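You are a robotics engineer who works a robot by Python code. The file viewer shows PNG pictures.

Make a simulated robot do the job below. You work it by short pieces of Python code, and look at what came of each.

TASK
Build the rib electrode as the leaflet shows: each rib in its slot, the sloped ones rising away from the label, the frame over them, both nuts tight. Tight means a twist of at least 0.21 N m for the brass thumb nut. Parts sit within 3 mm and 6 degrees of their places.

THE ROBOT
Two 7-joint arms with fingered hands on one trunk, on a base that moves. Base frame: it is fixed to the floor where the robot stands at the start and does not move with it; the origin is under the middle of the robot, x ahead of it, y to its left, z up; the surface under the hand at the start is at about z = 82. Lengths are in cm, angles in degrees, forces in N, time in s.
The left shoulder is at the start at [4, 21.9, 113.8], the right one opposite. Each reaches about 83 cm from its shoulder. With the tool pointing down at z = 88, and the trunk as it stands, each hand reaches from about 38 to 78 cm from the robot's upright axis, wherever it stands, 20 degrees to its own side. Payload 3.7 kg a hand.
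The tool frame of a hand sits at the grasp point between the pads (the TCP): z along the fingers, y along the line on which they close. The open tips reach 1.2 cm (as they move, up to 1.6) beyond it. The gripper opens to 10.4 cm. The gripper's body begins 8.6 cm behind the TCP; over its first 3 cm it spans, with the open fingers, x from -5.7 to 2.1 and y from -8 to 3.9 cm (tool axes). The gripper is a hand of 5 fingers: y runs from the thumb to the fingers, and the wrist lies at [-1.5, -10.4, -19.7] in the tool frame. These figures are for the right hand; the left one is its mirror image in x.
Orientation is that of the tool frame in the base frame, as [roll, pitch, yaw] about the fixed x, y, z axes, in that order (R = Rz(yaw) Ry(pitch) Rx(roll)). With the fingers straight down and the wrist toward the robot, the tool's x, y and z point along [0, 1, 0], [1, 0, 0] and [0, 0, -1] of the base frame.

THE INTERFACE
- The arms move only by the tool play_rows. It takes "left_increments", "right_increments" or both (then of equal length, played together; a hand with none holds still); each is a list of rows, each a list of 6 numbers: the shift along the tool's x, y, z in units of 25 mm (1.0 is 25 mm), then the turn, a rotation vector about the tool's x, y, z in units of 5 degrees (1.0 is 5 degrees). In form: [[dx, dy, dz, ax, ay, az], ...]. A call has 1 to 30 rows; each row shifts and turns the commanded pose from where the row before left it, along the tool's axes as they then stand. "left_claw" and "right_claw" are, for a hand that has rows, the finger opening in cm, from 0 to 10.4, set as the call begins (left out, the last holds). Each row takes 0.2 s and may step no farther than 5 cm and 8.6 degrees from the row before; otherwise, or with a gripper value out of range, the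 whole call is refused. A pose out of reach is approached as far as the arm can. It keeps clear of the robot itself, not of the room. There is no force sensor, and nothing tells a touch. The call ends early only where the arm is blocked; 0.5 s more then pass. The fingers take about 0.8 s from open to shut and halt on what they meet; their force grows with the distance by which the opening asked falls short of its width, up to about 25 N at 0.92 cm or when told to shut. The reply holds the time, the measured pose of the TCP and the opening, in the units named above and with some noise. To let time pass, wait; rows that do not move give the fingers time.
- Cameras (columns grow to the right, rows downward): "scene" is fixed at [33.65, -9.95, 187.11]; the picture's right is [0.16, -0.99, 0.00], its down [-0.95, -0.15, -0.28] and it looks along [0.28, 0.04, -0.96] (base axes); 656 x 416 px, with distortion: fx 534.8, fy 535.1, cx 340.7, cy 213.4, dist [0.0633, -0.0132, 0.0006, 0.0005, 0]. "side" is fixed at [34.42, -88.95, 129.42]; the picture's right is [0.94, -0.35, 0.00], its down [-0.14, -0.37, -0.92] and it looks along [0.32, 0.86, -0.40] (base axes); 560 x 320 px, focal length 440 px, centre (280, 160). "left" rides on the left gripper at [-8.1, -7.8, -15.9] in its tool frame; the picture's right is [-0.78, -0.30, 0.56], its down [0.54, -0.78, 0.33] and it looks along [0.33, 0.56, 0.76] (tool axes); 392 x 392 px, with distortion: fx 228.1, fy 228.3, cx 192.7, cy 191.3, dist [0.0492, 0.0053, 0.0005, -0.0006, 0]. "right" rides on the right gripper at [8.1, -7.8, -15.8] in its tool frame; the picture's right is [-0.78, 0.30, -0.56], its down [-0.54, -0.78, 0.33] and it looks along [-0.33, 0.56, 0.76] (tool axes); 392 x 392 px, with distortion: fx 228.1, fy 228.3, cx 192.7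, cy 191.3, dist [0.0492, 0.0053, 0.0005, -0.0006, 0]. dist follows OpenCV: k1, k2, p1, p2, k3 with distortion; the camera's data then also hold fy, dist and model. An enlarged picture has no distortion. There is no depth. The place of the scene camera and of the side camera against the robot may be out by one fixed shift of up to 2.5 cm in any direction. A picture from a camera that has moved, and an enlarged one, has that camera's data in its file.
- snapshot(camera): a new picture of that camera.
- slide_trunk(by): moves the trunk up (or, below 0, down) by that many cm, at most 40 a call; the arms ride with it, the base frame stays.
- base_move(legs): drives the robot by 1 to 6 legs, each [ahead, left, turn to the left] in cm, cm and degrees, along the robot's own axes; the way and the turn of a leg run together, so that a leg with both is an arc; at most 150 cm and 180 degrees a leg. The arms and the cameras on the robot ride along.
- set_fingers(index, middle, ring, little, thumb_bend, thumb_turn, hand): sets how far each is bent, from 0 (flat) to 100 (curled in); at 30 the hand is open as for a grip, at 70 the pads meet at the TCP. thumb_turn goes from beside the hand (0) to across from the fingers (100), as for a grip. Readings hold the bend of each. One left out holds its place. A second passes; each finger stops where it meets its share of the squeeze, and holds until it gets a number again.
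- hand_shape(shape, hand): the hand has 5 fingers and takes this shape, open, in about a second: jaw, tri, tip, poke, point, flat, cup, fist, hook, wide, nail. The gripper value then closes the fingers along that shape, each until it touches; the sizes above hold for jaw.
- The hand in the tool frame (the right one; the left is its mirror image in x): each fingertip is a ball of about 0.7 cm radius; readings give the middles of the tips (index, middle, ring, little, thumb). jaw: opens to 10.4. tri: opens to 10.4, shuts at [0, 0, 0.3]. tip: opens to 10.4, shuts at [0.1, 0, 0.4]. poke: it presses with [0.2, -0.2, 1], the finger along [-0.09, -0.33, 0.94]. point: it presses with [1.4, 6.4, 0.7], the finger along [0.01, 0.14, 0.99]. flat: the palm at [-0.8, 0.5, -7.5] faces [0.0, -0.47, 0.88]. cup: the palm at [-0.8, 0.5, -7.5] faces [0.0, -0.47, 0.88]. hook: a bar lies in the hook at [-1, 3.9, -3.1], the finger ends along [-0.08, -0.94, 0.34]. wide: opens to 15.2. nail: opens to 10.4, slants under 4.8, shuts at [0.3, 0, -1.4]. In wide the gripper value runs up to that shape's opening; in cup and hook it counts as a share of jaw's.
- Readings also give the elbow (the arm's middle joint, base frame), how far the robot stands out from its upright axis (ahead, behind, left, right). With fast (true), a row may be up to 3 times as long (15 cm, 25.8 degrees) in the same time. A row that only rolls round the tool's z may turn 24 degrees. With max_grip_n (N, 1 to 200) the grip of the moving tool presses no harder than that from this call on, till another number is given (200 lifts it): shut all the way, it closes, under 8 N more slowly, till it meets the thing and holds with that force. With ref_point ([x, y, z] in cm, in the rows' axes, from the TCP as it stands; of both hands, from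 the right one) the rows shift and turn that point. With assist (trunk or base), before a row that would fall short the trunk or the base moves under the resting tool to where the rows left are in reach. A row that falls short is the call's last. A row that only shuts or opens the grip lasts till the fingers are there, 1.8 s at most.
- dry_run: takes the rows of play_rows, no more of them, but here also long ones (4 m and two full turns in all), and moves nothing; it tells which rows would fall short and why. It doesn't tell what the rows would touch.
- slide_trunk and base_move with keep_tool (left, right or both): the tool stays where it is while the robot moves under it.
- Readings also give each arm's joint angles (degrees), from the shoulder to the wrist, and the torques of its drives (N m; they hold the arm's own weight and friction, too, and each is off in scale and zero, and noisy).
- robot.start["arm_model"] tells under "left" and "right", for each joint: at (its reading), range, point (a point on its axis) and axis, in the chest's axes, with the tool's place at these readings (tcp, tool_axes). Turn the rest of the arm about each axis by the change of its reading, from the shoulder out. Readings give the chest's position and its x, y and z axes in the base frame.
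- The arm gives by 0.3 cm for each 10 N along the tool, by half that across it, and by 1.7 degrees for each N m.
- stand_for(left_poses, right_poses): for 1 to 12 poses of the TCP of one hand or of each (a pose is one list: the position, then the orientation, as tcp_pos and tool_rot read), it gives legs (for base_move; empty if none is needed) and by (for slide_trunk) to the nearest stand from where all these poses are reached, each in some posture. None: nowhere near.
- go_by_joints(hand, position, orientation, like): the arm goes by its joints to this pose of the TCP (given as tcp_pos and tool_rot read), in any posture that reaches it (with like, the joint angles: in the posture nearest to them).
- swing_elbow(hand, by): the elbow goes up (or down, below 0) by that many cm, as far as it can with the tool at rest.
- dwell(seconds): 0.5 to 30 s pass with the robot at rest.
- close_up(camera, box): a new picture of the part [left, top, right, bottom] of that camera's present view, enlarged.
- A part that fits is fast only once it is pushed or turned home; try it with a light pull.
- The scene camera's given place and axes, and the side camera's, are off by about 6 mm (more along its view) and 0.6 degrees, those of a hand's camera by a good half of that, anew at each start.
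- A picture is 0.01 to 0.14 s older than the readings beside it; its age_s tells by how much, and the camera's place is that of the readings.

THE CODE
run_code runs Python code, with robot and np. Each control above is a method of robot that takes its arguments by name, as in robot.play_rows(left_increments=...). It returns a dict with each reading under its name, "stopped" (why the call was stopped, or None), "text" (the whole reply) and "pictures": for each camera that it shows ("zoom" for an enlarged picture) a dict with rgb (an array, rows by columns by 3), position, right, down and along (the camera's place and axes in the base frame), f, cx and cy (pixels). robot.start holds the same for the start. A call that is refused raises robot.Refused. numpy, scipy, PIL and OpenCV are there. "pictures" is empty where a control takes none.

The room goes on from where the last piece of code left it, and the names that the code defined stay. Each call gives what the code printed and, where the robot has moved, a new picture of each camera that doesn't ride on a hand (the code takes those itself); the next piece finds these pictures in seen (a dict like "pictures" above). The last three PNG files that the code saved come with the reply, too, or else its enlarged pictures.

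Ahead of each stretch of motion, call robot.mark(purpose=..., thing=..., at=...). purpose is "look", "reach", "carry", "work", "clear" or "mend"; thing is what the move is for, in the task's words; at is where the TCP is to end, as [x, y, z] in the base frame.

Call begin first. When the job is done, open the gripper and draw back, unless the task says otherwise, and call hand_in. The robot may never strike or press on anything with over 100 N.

Request:
begin()

```text
The code runs in /workdir/runs/start0.
time: 0.0
left_tcp_pos: [57.14, 17.38, 110.16]
left_tool_rot: [-179.9, 0.0, 90.0]
left_grip_width: 10.37
left_shape: jaw
left_bend: [30.0, 30.0, 30.0, 30.0, 30.0, 97.0]
left_fingertips: [[-0.68, 5.73, 0.33], [1.07, 5.88, 0.34], [2.82, 5.98, 0.04], [4.26, 5.73, -1.86], [-0.01, -5.88, 0.19]]
left_joint angles: [83.5, 31.2, -48.1, 91.5, 53.1, -103.6, 42.1]
left_joint torques: [24.17, 0.4, 5.61, 0.88, -0.8, 0.43, 0.22]
left_elbow: [31.87, 36.98, 111.84]
right_tcp_pos: [51.71, -33.24, 108.92]
right_tool_rot: [-179.9, 0.0, 90.1]
right_grip_width: 10.37
right_shape: jaw
right_bend: [30.0, 30.0, 30.0, 30.0, 30.0, 97.0]
right_fingertips: [[0.62, 5.77, 0.28], [-1.11, 5.82, 0.41], [-2.83, 5.93, -0.03], [-4.23, 5.75, -1.86], [0.04, -5.9, 0.18]]
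right_joint angles: [73.2, 55.2, -35.8, 101.0, -116.2, 100.1, -150.6]
right_joint torques: [12.16, 1.7, 5.42, 0.23, -0.37, -0.77, -0.04]
right_elbow: [22.61, -47.37, 109.49]
trunk travel left (down, up): [-37.5, 9.6]
robot x, y, heading: [-0.02, -0.49, 0.1]
stands out: [64.7, 35.9, 44.9, 55.2]
chest position: [0.31, 0.02, 113.69]
chest axes: [[1.0, 0.0, -0.0025], [0.0, 1.0, 0.0007], [0.0025, -0.0007, 1.0]]
at 0 s; pictures: scene, side
```

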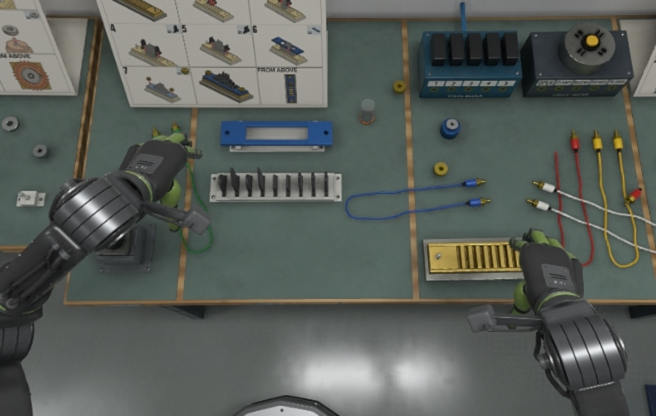

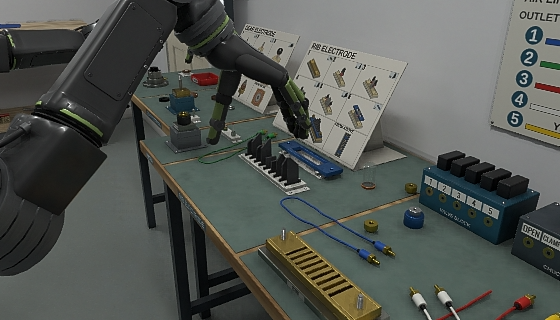

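```python
from PIL import Image
import cv2, os
def save(p,name):
    Image.fromarray(p['rgb']).save(name)
def cu(cam,box,name):
    r=robot.close_up(camera=cam,box=box)
    p=r['pictures']['zoom']; save(p,name); return p
print(robot.start.keys())
print(robot.start['arm_model'])
z1=cu('scene',[110,0,340,120],'z1.png')
z2=cu('side',[285,35,425,185],'z2.png')
z3=cu('scene',[200,105,355,215],'z3.png')
print({k:(v.shape if k=='rgb' else v) for k,v in z1.items()})
```

```text
dict_keys(['stopped', 'text', 'time', 'left_tcp_pos', 'left_tool_rot', 'left_grip_width', 'left_shape', 'left_bend', 'left_fingertips', 'left_joint angles', 'left_joint torques', 'left_elbow', 'right_tcp_pos', 'right_tool_rot', 'right_grip_width', 'right_shape', 'right_bend', 'right_fingertips', 'right_joint angles', 'right_joint torques', 'right_elbow', 'trunk travel left (down, up)', 'robot x, y, heading', 'stands out', 'chest position', 'chest axes', 'pictures', 'arm_model'])
{'left': {'at': [83.54, 31.15, -48.1, 91.54, 53.15, -103.61, 42.1], 'range': [[-66.0, 170.0], [-23.0, 147.0], [-147.0, 147.0], [2.0, 144.0], [-164.0, 164.0], [-115.0, 115.0], [-172.0, 172.0]], 'point': [[3.72, 15.15, 0.06], [3.72, 22.0, 0.05], [11.81, 26.92, -0.85], [31.61, 37.13, -1.7], [37.4, 32.04, 3.99], [46.02, 19.09, 16.42], [49.34, 19.09, 12.03]], 'axis': [[0.0, -1.0, 0.0007], [0.1101, 0.0007, 0.9939], [-0.8506, -0.5173, 0.0946], [0.2615, -0.5721, -0.7774], [-0.4332, 0.6502, -0.6242], [-0.5334, -0.7432, -0.404], [-0.6042, 0.0005, 0.7968]], 'slides': [False, False, False, False, False, False, False], 'tcp': [56.53, 17.58, -3.28], 'tool_axes': [[-0.0011, 1.0, -0.0015], [1.0, 0.0011, 0.003], [0.003, -0.0015, -1.0]]}, 'right': {'at': [73.18, 55.19, -35.79, 100.98, -116.24, 100.15, -150.55], 'range': [[-66.0, 170.0], [-23.0, 147.0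], [-147.0, 147.0], [2.0, 144.0], [-164.0, 164.0], [-115.0, 115.0], [-172.0, 172.0]], 'point': [[3.72, -14.98, 0.08], [3.72, -21.83, 0.08], [8.92, -29.65, -1.47], [22.45, -47.21, -3.81], [29.18, -44.16, 2.28], [40.65, -34.51, 15.39], [43.98, -34.51, 11.01]], 'axis': [[0.0, -1.0, 0.0007], [-0.2869, -0.0007, -0.9579], [0.5468, -0.8212, -0.1632], [-0.4703, -0.4625, 0.7516], [0.5759, 0.4845, 0.6584], [-0.3919, 0.8705, -0.2978], [0.6047, -0.0001, -0.7964]], 'slides': [False, False, False, False, False, False, False], 'tcp': [51.16, -33.01, -4.3], 'tool_axes': [[-0.0005, 1.0, -0.0006], [1.0, 0.0005, 0.0036], [0.0036, -0.0006, -1.0]]}}
{'position': array([ 33.65,  -9.95, 187.11]), 'right': array([ 0.1576, -0.9875,  0.    ]), 'down': array([-0.9481, -0.1513, -0.2797]), 'along': array([ 0.2762,  0.0441, -0.9601]), 'f': 1543.6, 'cx': 658.1, 'cy': 616.3, 'age_s': 0.092, 'rgb': (418, 656, 3)}
at 0 s; pictures: z1.png, z2.png, z3.png
```

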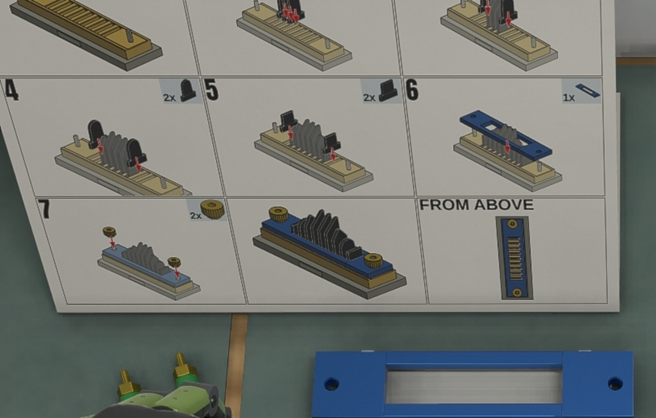

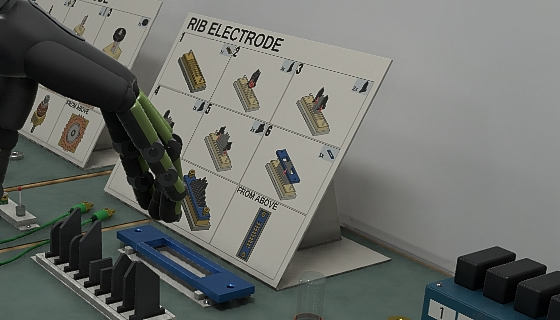

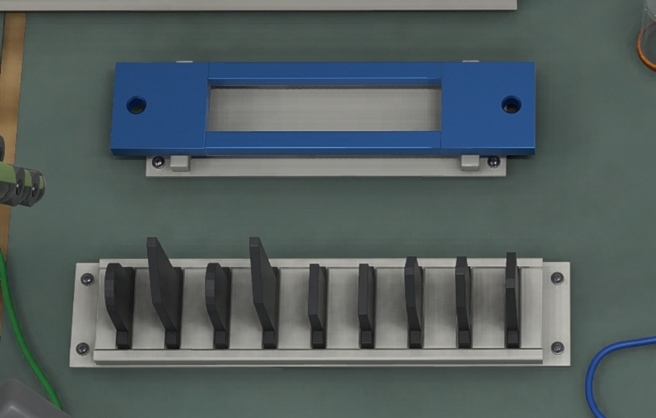

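```python
z1=cu('side',[322,42,402,92],'z1.png')
z2=cu('side',[325,65,405,115],'z2.png')
z3=cu('side',[235,125,315,195],'z3.png')
```

```text
at 0 s; pictures: z1.png, z2.png, z3.png
```

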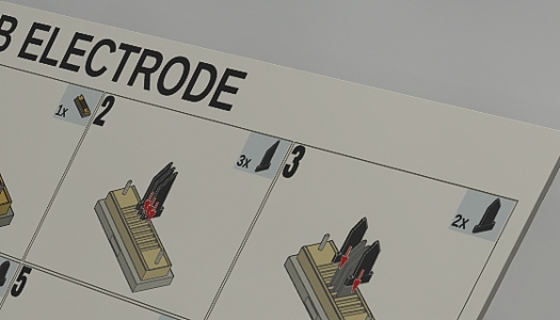

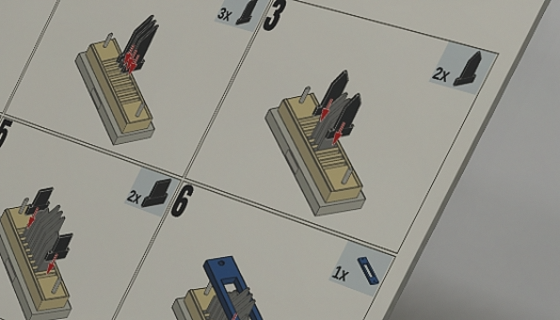

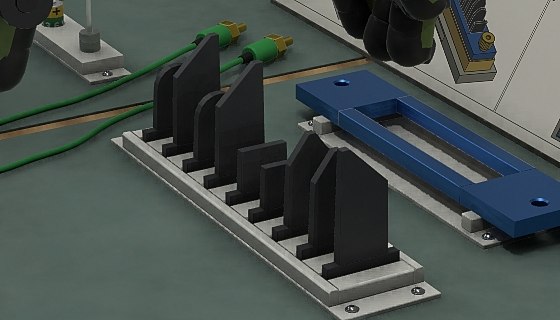

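```python
z1=cu('scene',[110,0,220,70],'z1.png')
z2=cu('scene',[220,0,330,70],'z2.png')
z3=cu('scene',[190,45,310,115],'z3.png')
```

```text
at 0 s; pictures: z1.png, z2.png, z3.png
```

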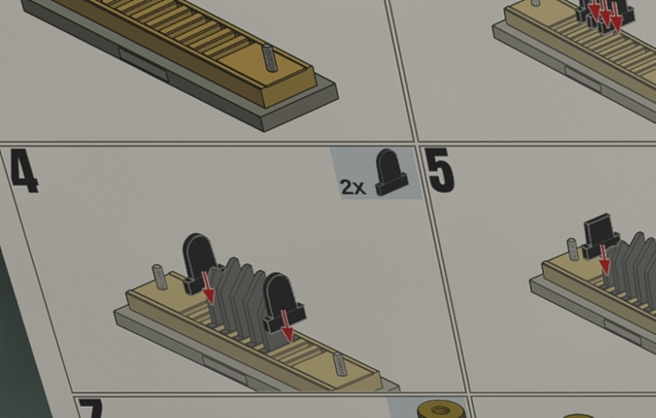

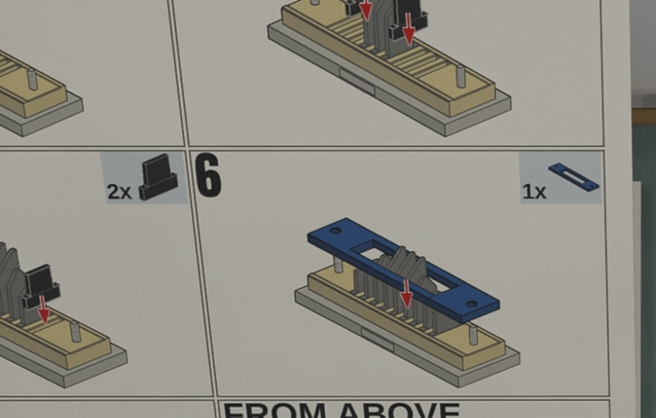

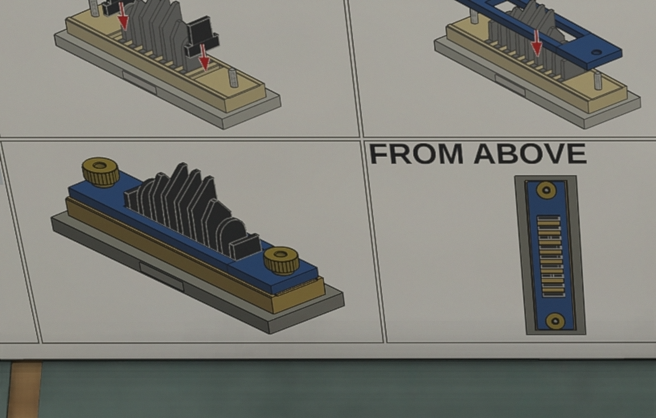

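```python
z1=cu('scene',[415,220,545,300],'z1.png')
z2=cu('scene',[350,65,490,190],'z2.png')
z3=cu('side',[250,215,400,320],'z3.png')
```

```text
at 0 s; pictures: z1.png, z2.png, z3.png
```

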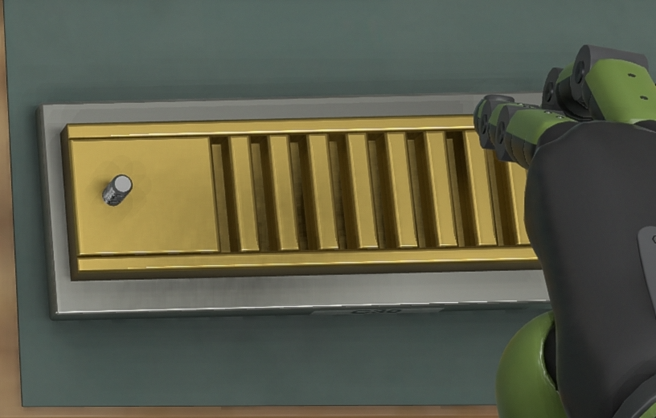

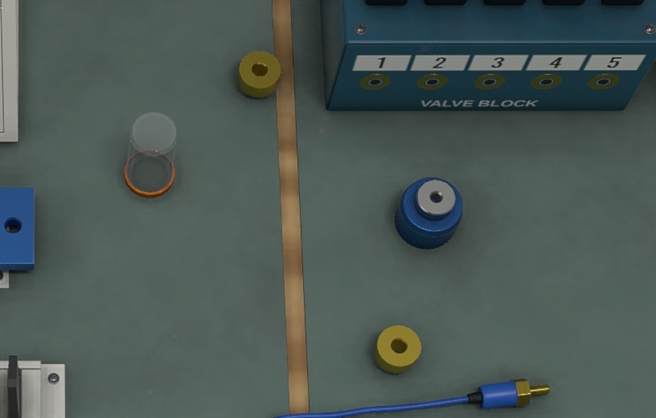

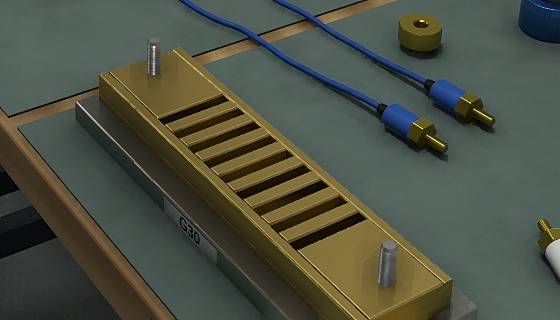

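```python
zr1=cu('scene',[205,160,280,210],'z1.png')
zr2=cu('scene',[272,160,347,210],'z2.png')
zr3=cu('side',[238,128,318,196],'z3.png')
for z in (zr1,zr2,zr3): print({k:(v.shape if k=='rgb' else v) for k,v in z.items()})
for k,p in robot.start['pictures'].items(): print(k,{k:(v.shape if k=='rgb' else v) for k,v in p.items()})
```

```text
{'position': array([ 33.65,  -9.95, 187.11]), 'right': array([ 0.1576, -0.9875,  0.    ]), 'down': array([-0.9481, -0.1513, -0.2797]), 'along': array([ 0.2762,  0.0441, -0.9601]), 'f': 4476.6, 'cx': 1147.5, 'cy': 446.2, 'age_s': 0.092, 'rgb': (418, 656, 3)}
{'position': array([ 33.65,  -9.95, 187.11]), 'right': array([ 0.1576, -0.9875,  0.    ]), 'down': array([-0.9481, -0.1513, -0.2797]), 'along': array([ 0.2762,  0.0441, -0.9601]), 'f': 4476.6, 'cx': 588.9, 'cy': 446.2, 'age_s': 0.092, 'rgb': (418, 656, 3)}
{'position': array([ 34.42, -88.95, 129.42]), 'right': array([ 0.9374, -0.3483,  0.    ]), 'down': array([-0.1383, -0.3722, -0.9178]), 'along': array([ 0.3197,  0.8603, -0.3971]), 'f': 2068.7, 'cx': 289.4, 'cy': 150.6, 'age_s': 0.079, 'rgb': (320, 560, 3)}
scene {'position': array([ 33.65,  -9.95, 187.11]), 'right': array([ 0.1576, -0.9875,  0.    ]), 'down': array([-0.9481, -0.1513, -0.2797]), 'along': array([ 0.2762,  0.0441, -0.9601]), 'f': 534.8, 'cx': 340.7, 'cy': 213.4, 'fy': 535.1, 'dist': array([ 0.0633, -0.0132,  0.0006,  0.0005,  0.    ]), 'model': 'radial', 'age_s': 0.092, 'rgb': (416, 656, 3)}
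right {'position': array([ 43.86, -24.97, 124.93]), 'right': array([ 0.2982, -0.7769,  0.5546]), 'down': array([-0.7776, -0.5347, -0.3309]), 'along': array([ 0.5536, -0.3325, -0.7636]), 'f': 228.1, 'cx': 192.7, 'cy': 191.3, 'fy': 228.3, 'dist': array([ 0.0492,  0.0053,  0.0005, -0.0006,  0.    ]), 'model': 'radial', 'age_s': 0.051, 'rgb': (392, 392, 3)}
left {'position': array([ 49.2 ,   9.35, 126.01]), 'right': array([-0.2959, -0.7767, -0.556 ]), 'down': array([-0.778 ,  0.5338, -0.3315]), 'along': array([ 0.5542,  0.3345, -0.7622]), 'f': 228.1, 'cx': 192.7, 'cy': 191.3, 'fy': 228.3, 'dist': array([ 0.0492,  0.0053,  0.0005, -0.0006,  0.    ]), 'model': 'radial', 'age_s': 0.031, 'rgb': (392, 392, 3)}
side {'position': array([ 34.42, -88.95, 129.42]), 'right': array([ 0.9374, -0.3483,  0.    ]), 'down': array([-0.1383, -0.3722, -0.9178]), 'along': array([ 0.3197,  0.8603, -0.3971]), 'f': 439.6, 'cx': 280.0, 'cy': 160.0, 'age_s': 0.079, 'rgb': (320, 560, 3)}
at 0 s; pictures: z1.png, z2.png, z3.png
```

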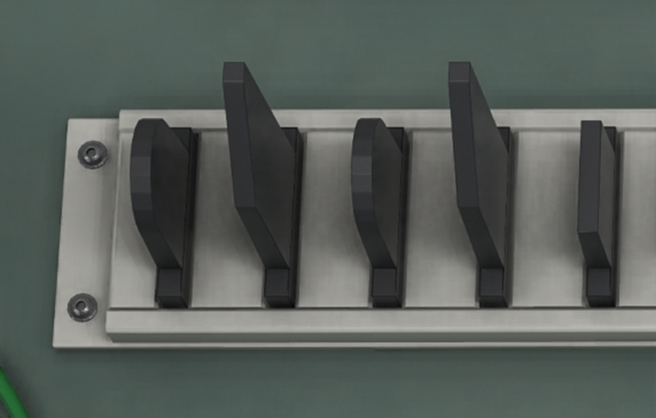

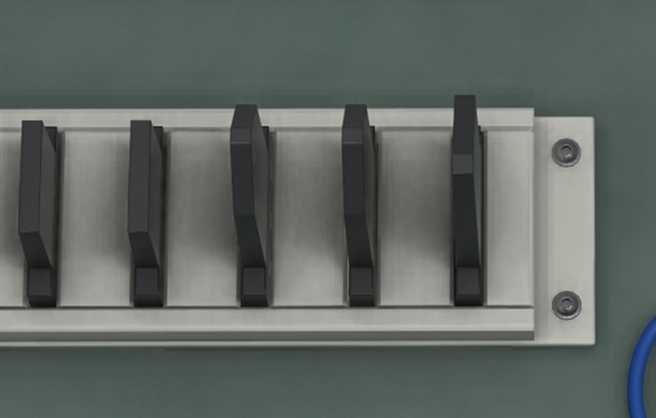

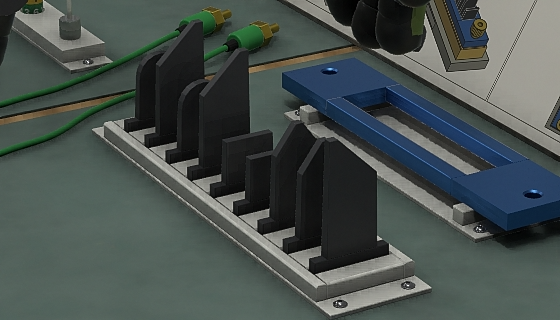

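```python
def snap(cam,name=None):
    r=robot.snapshot(camera=cam); p=r['pictures'][cam]
    if name: save(p,name)
    return p
pl=snap('left','l.png'); pr=snap('right','r.png')
for z in (pl,pr): print({k:(v.shape if k=='rgb' else v) for k,v in z.items()})
```

```text
{'position': array([ 49.2 ,   9.35, 126.01]), 'right': array([-0.2959, -0.7767, -0.556 ]), 'down': array([-0.778 ,  0.5338, -0.3315]), 'along': array([ 0.5542,  0.3345, -0.7622]), 'f': 228.1, 'cx': 192.7, 'cy': 191.3, 'fy': 228.3, 'dist': array([ 0.0492,  0.0053,  0.0005, -0.0006,  0.    ]), 'model': 'radial', 'age_s': 0.031, 'rgb': (392, 392, 3)}
{'position': array([ 43.86, -24.97, 124.93]), 'right': array([ 0.2982, -0.7769,  0.5546]), 'down': array([-0.7776, -0.5347, -0.3309]), 'along': array([ 0.5536, -0.3325, -0.7636]), 'f': 228.1, 'cx': 192.7, 'cy': 191.3, 'fy': 228.3, 'dist': array([ 0.0492,  0.0053,  0.0005, -0.0006,  0.    ]), 'model': 'radial', 'age_s': 0.051, 'rgb': (392, 392, 3)}
at 0 s; pictures: l.png, r.png
```

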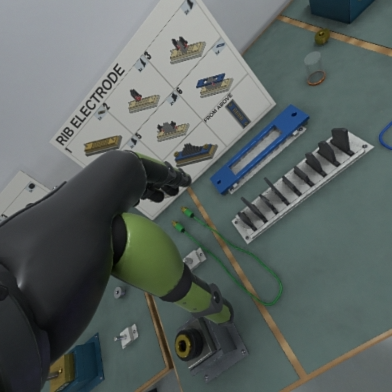

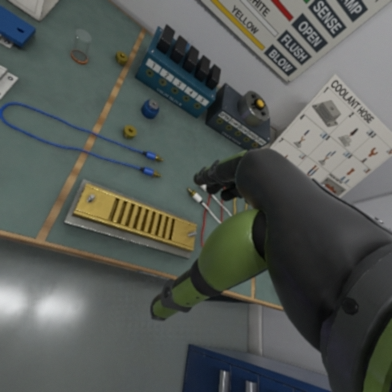

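```python
zl1=cu('left',[80,10,240,170],'z1.png')
zl2=cu('left',[225,110,385,250],'z2.png')
zR1=cu('right',[60,160,205,280],'z3.png')
for z in (zl1,zl2,zR1): print({k:(v.shape if k=='rgb' else v) for k,v in z.items()})
```

```text
{'position': array([ 49.2 ,   9.35, 126.01]), 'right': array([-0.2959, -0.7767, -0.556 ]), 'down': array([-0.778 ,  0.5338, -0.3315]), 'along': array([ 0.5542,  0.3345, -0.7622]), 'f': 564.5, 'cx': 275.2, 'cy': 439.3, 'age_s': 0.031, 'rgb': (392, 392, 3)}
{'position': array([ 49.2 ,   9.35, 126.01]), 'right': array([-0.2959, -0.7767, -0.556 ]), 'down': array([-0.778 ,  0.5338, -0.3315]), 'along': array([ 0.5542,  0.3345, -0.7622]), 'f': 580.9, 'cx': -81.9, 'cy': 224.3, 'age_s': 0.031, 'rgb': (392, 392, 3)}
{'position': array([ 43.86, -24.97, 124.93]), 'right': array([ 0.2982, -0.7769,  0.5546]), 'down': array([-0.7776, -0.5347, -0.3309]), 'along': array([ 0.5536, -0.3325, -0.7636]), 'f': 627.3, 'cx': 358.2, 'cy': 118.0, 'age_s': 0.051, 'rgb': (392, 392, 3)}
at 0 s; pictures: z1.png, z2.png, z3.png
```

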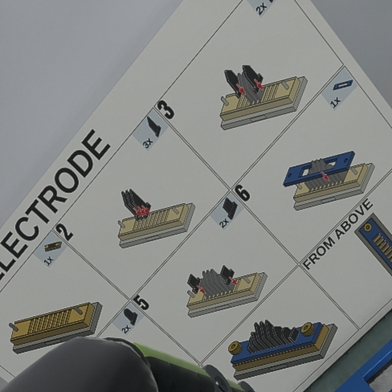

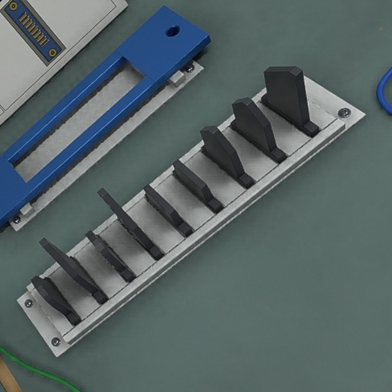

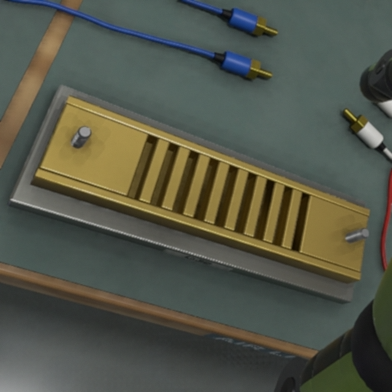

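```python
def big(p,name,s=2):
    Image.fromarray(p['rgb']).resize((p['rgb'].shape[1]*s,p['rgb'].shape[0]*s),Image.LANCZOS).save(name)
z=cu('left',[115,65,175,125],'z1.png'); big(z,'z1.png')
z=cu('left',[160,15,220,75],'z2.png'); big(z,'z2.png')
z=cu('scene',[194,64,260,106],'z3.png'); big(z,'z3.png')
```

```text
at 0 s; pictures: z1.png, z2.png, z3.png
```

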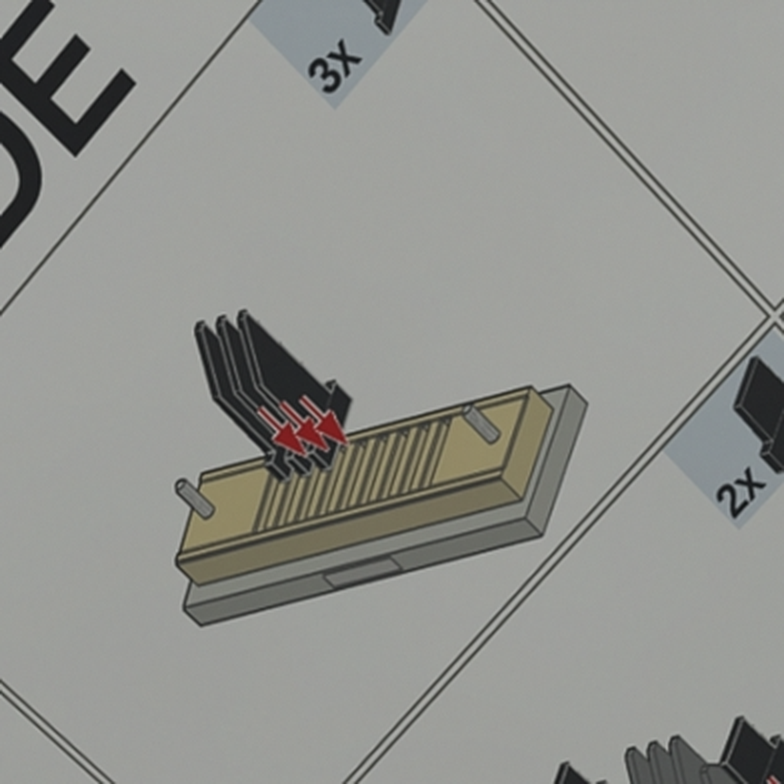

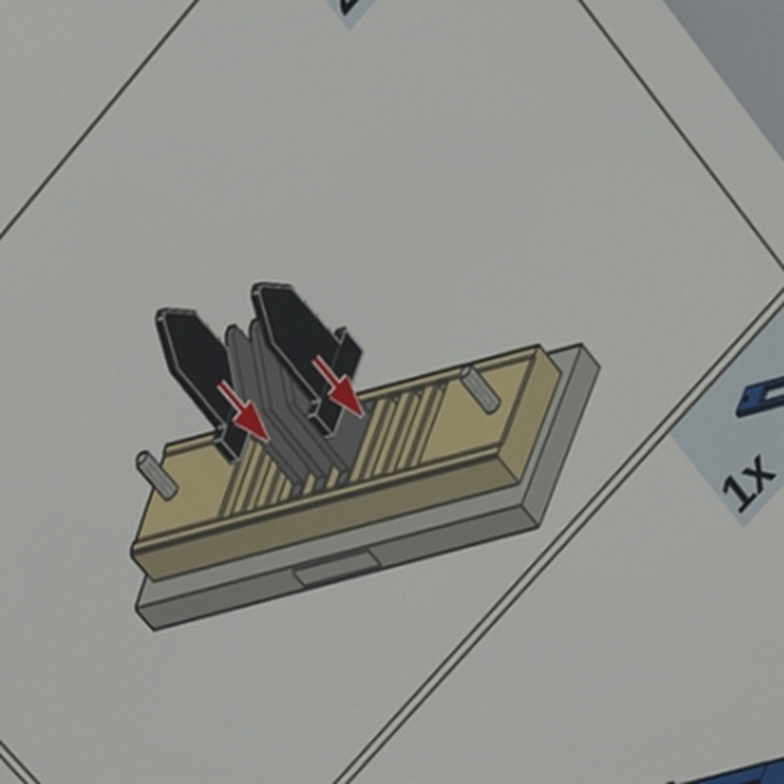

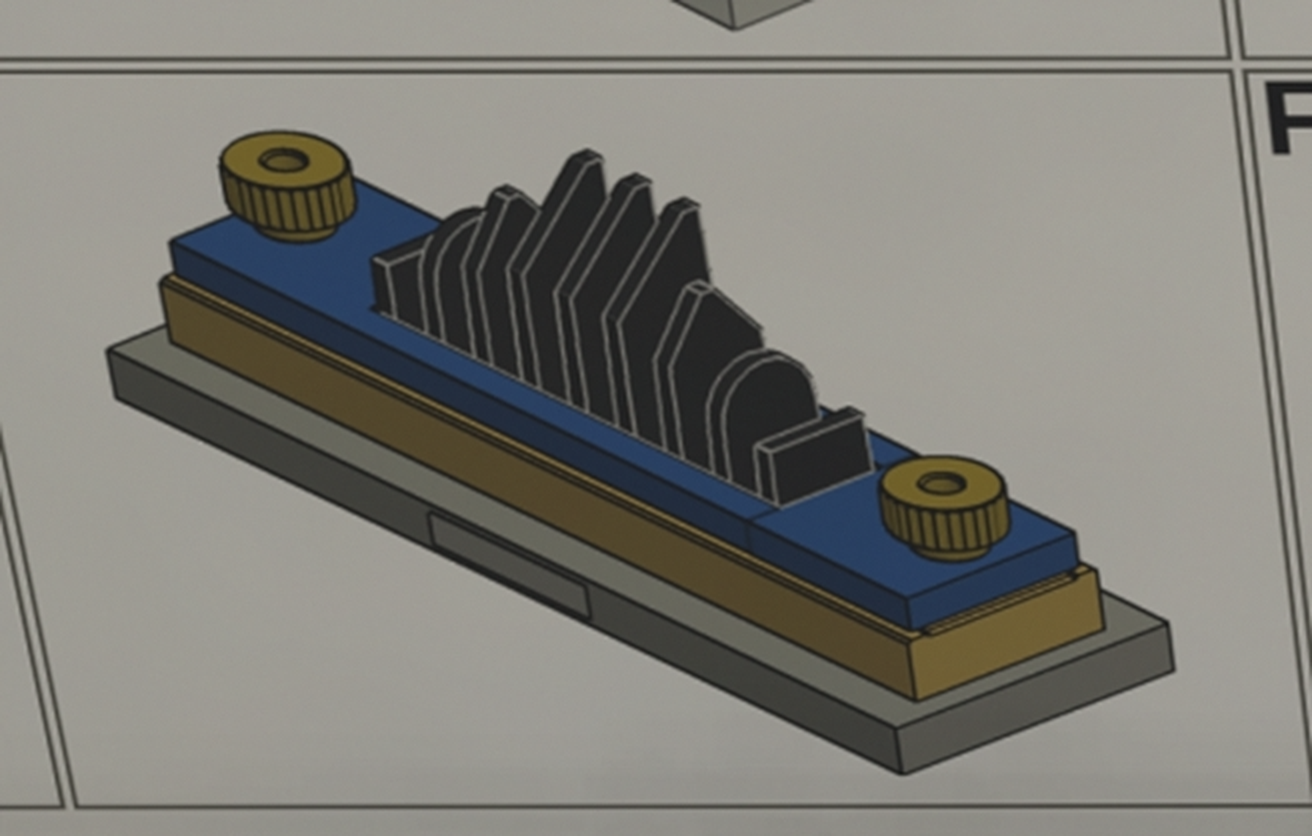

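```python
from scipy.spatial.transform import Rotation as Rot
from scipy.optimize import least_squares
from PIL import ImageDraw
np.set_printoptions(precision=3,suppress=True,linewidth=160)
def camR(p):
    M=np.array([p['right'],p['down'],p['along']]).T
    U,S,Vt=np.linalg.svd(M); return U@Vt
def proj(p,X):
    X=np.atleast_2d(np.array(X,float)); c=(X-p['position'])@camR(p)
    x=c[:,0]/c[:,2]; y=c[:,1]/c[:,2]
    if 'dist' in p:
        k1,k2,p1,p2,k3=p['dist']; r2=x*x+y*y; s=1+k1*r2+k2*r2**2+k3*r2**3
        x,y=x*s+2*p1*x*y+p2*(r2+2*x*x), y*s+p1*(r2+2*y*y)+2*p2*x*y
    return np.c_[p['f']*x+p['cx'],p.get('fy',p['f'])*y+p['cy']]
def norm(p,uv):
    x=(uv[0]-p['cx'])/p['f']; y=(uv[1]-p['cy'])/p.get('fy',p['f'])
    if 'dist' in p:
        K=np.array([[p['f'],0,p['cx']],[0,p.get('fy',p['f']),p['cy']],[0,0,1]])
        x,y=cv2.undistortPoints(np.array([[uv]],float),K,np.array(p['dist']))[0,0]
    return np.array([x,y])
def ray(p,uv):
    n=norm(p,uv); d=camR(p)@np.array([n[0],n[1],1.]); return np.array(p['position']),d/np.linalg.norm(d)
def onz(p,uv,z):
    o,d=ray(p,uv); return o+d*(z-o[2])/d[2]
def tri(obs):
    A=np.zeros((3,3)); b=np.zeros(3); rs=[ray(p,uv) for p,uv in obs]
    for o,d in rs:
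        M=np.eye(3)-np.outer(d,d); A+=M; b+=M@o
    X=np.linalg.solve(A,b)
    return X,[round(float(np.linalg.norm(np.cross(X-o,d))),3) for o,d in rs]
PIC={}
def zoom(cam,box,key):
    r=robot.close_up(camera=cam,box=[float(b) for b in box]); p=r['pictures']['zoom']; p['cam']=cam
    p['rd']={k:v for k,v in r.items() if k not in('pictures','text')}
    PIC[key]=p; return p
def show(p,name,s=2,gain=1.0,gamma=1.0,pts=None,lines=None):
    a=np.clip(255*(p['rgb']/255.*gain)**gamma,0,255).astype(np.uint8)
    im=Image.fromarray(a).resize((a.shape[1]*s,a.shape[0]*s),Image.BICUBIC); d=ImageDraw.Draw(im)
    if pts is not None:
        for q in pts:
            x,y=(q[0]+.5)*s-.5,(q[1]+.5)*s-.5
            d.line([x-5,y,x+5,y],fill=(255,0,0)); d.line([x,y-5,x,y+5],fill=(255,0,0))
    if lines is not None:
        for L in lines:
            d.line([((q[0]+.5)*s-.5,(q[1]+.5)*s-.5) for q in L],fill=(255,0,255),width=1)
    im.save(name)
show(zoom('scene',[418,228,527,297],'sc_base'),'z1.png')
show(zoom('side',[252,222,345,275],'sd_baseL'),'z2.png')
show(zoom('side',[300,267,393,320],'sd_baseR'),'z3.png')
print(robot.snapshot(camera='right').keys())
```

```text
dict_keys(['stopped', 'text', 'taken', 'pictures'])
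at 0 s; pictures: z1.png, z2.png, z3.png
```

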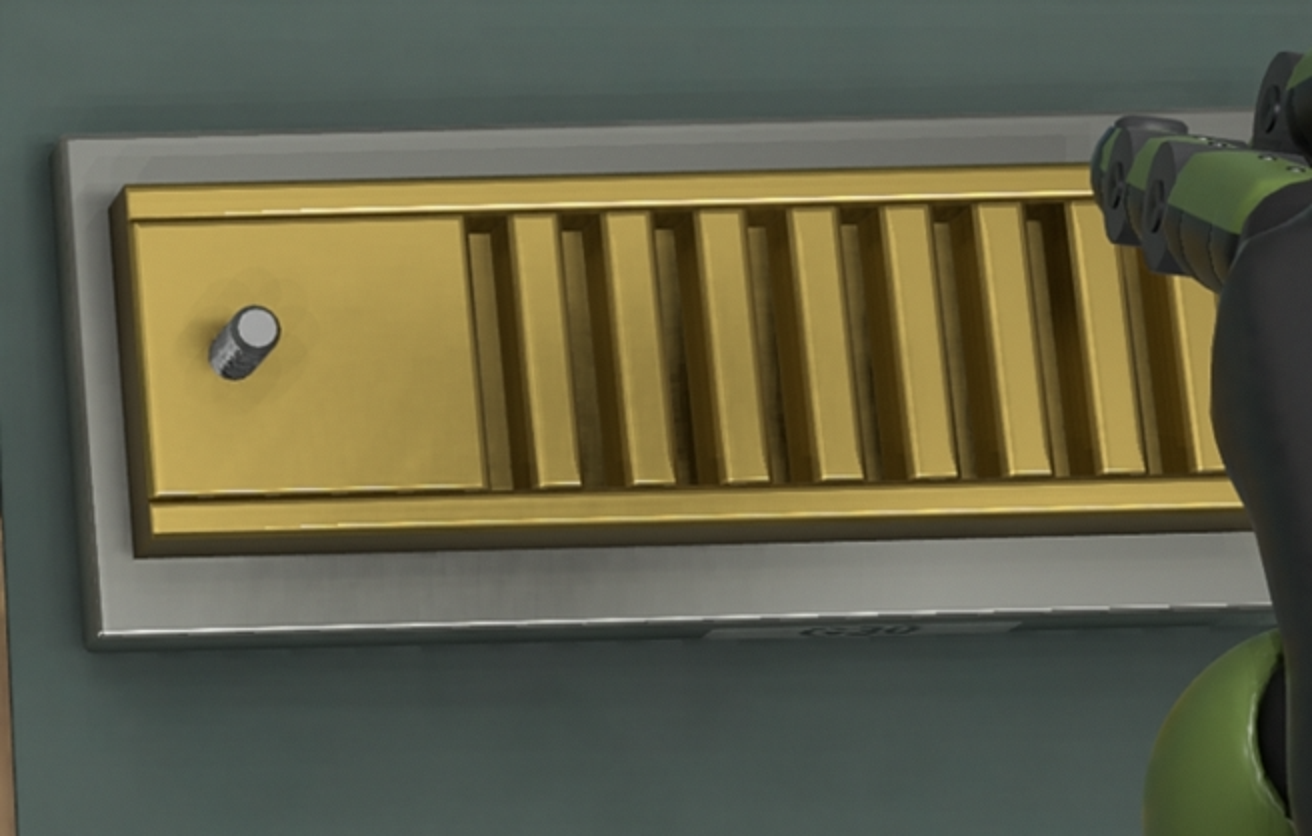

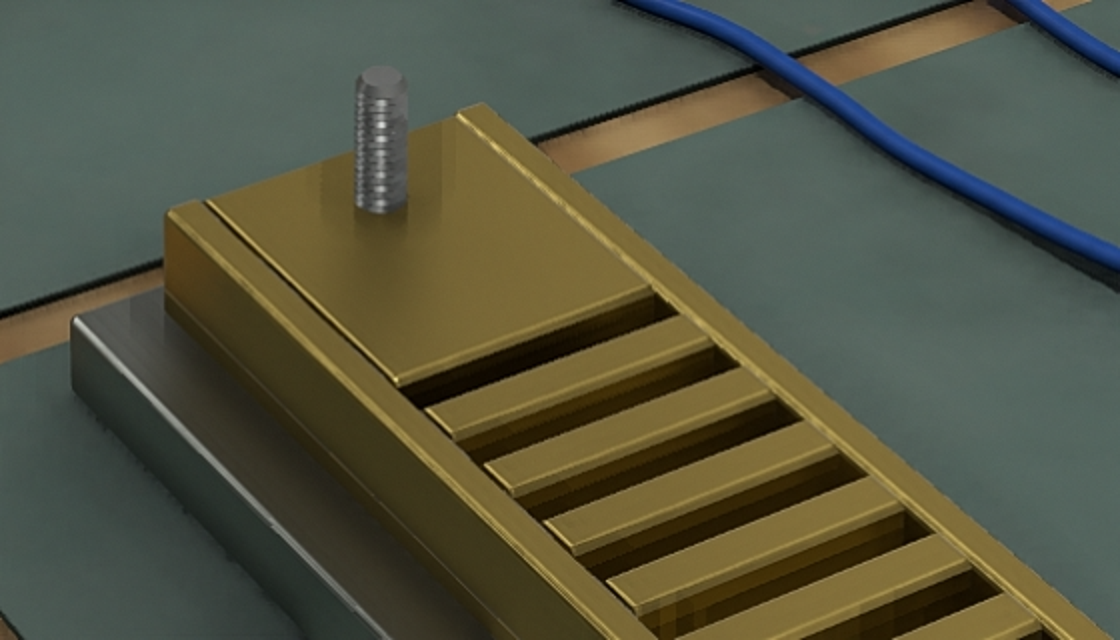

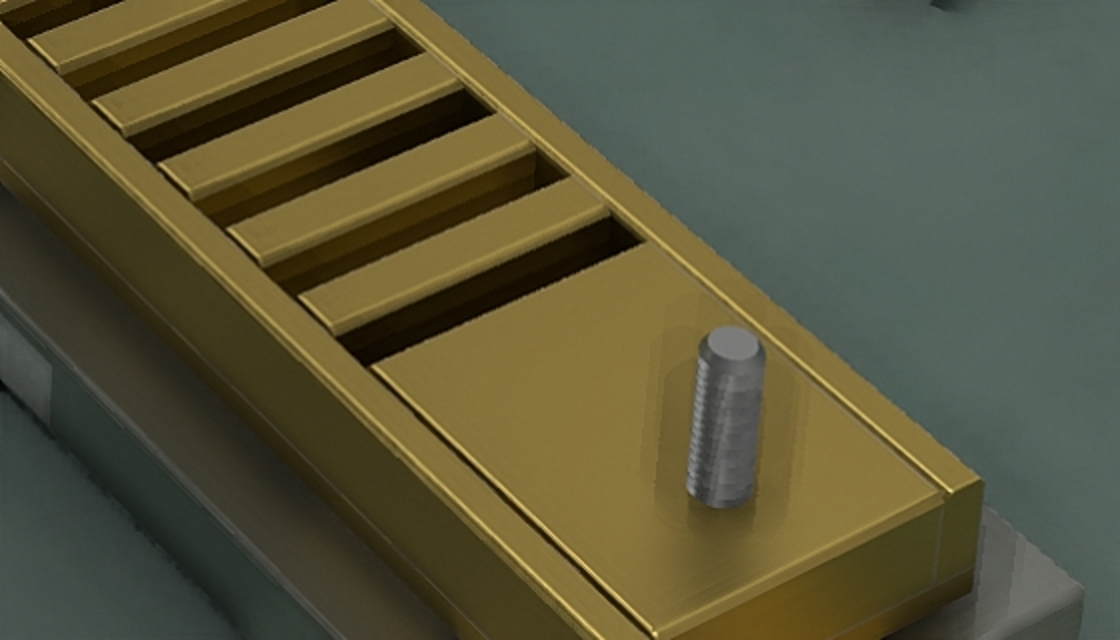

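```python
show(zoom('right',[62,175,132,245],'r0_baseL'),'z1.png',s=3)
show(zoom('right',[135,195,205,265],'r0_baseR'),'z2.png',s=3)
show(zoom('right',[95,45,195,145],'r0_nuts'),'z3.png',s=3)
```

```text
at 0 s; pictures: z1.png, z2.png, z3.png
```

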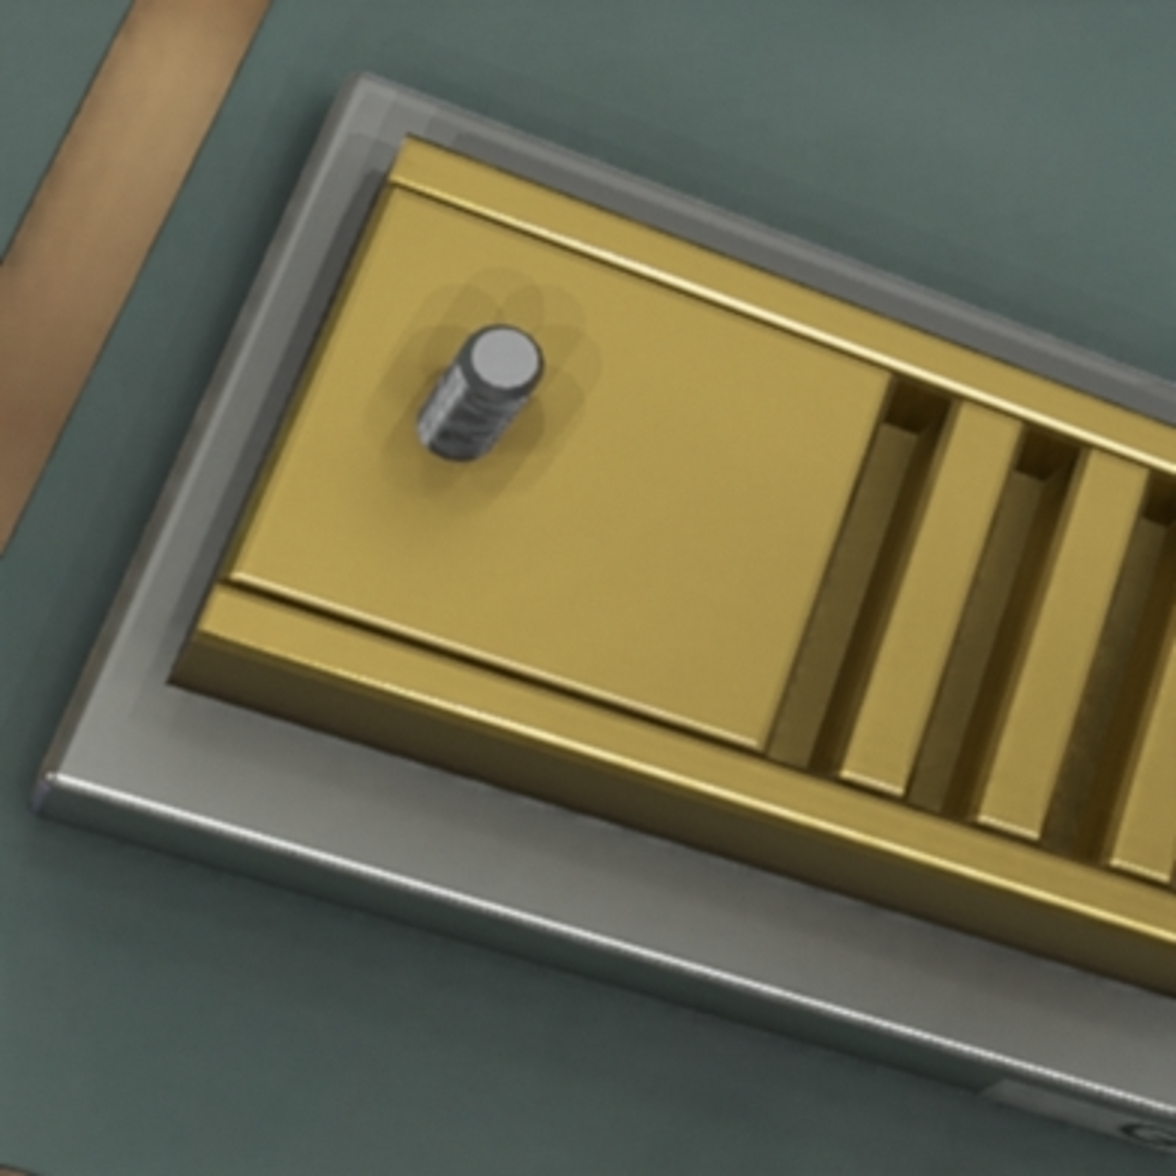

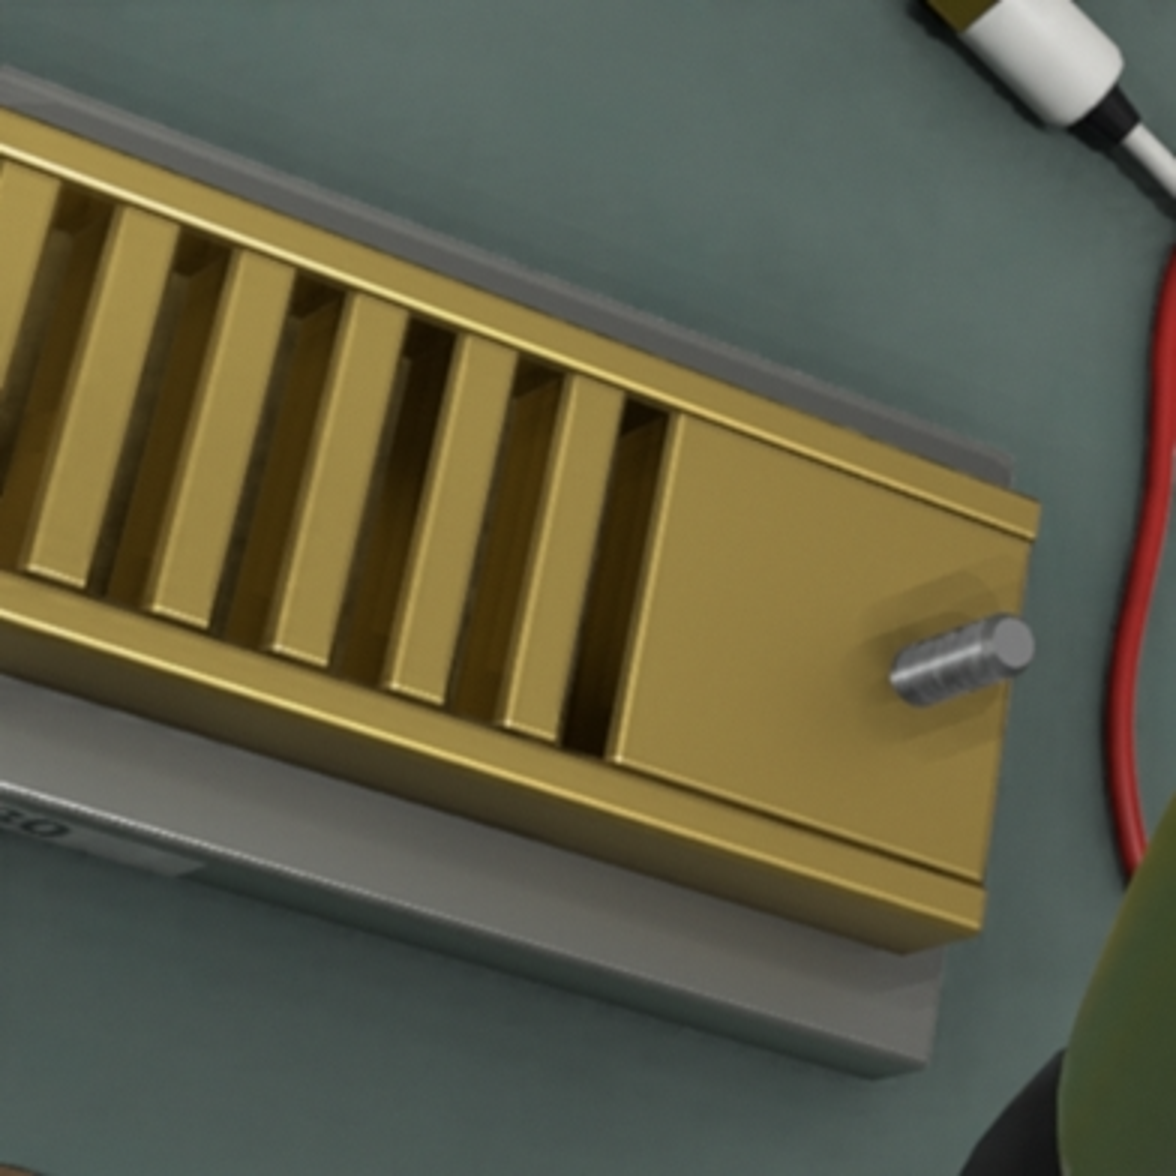

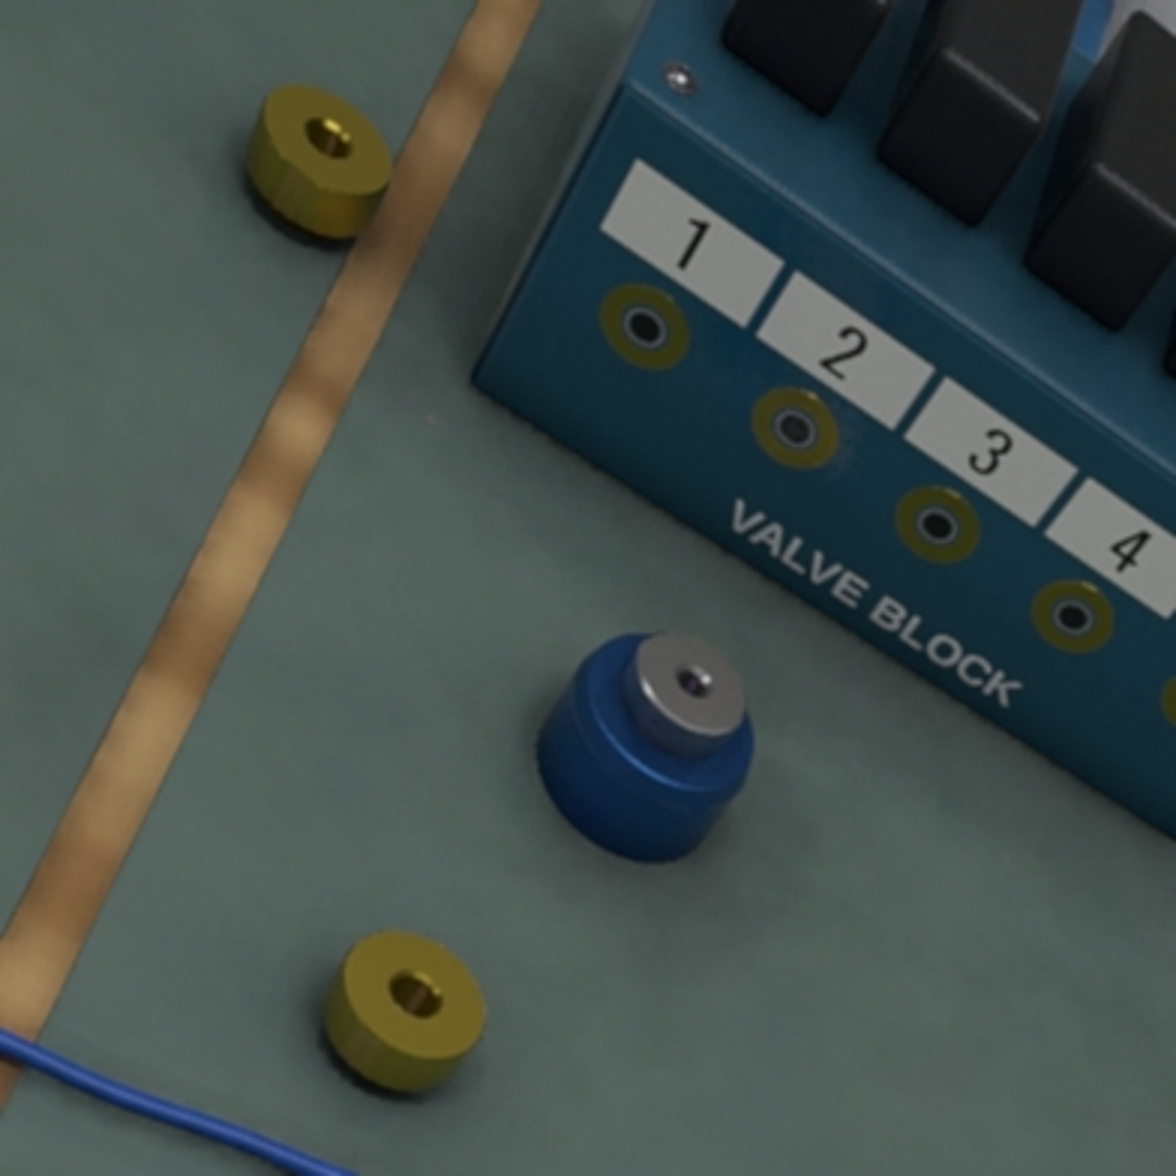

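```python
show(zoom('scene',[350,72,480,182],'sc_nuts'),'z1.png')
show(zoom('side',[345,175,445,240],'sd_nuts'),'z2.png')
show(zoom('left',[290,22,356,88],'l0_nuts'),'z3.png',s=3)
```

```text
at 0 s; pictures: z1.png, z2.png, z3.png
```

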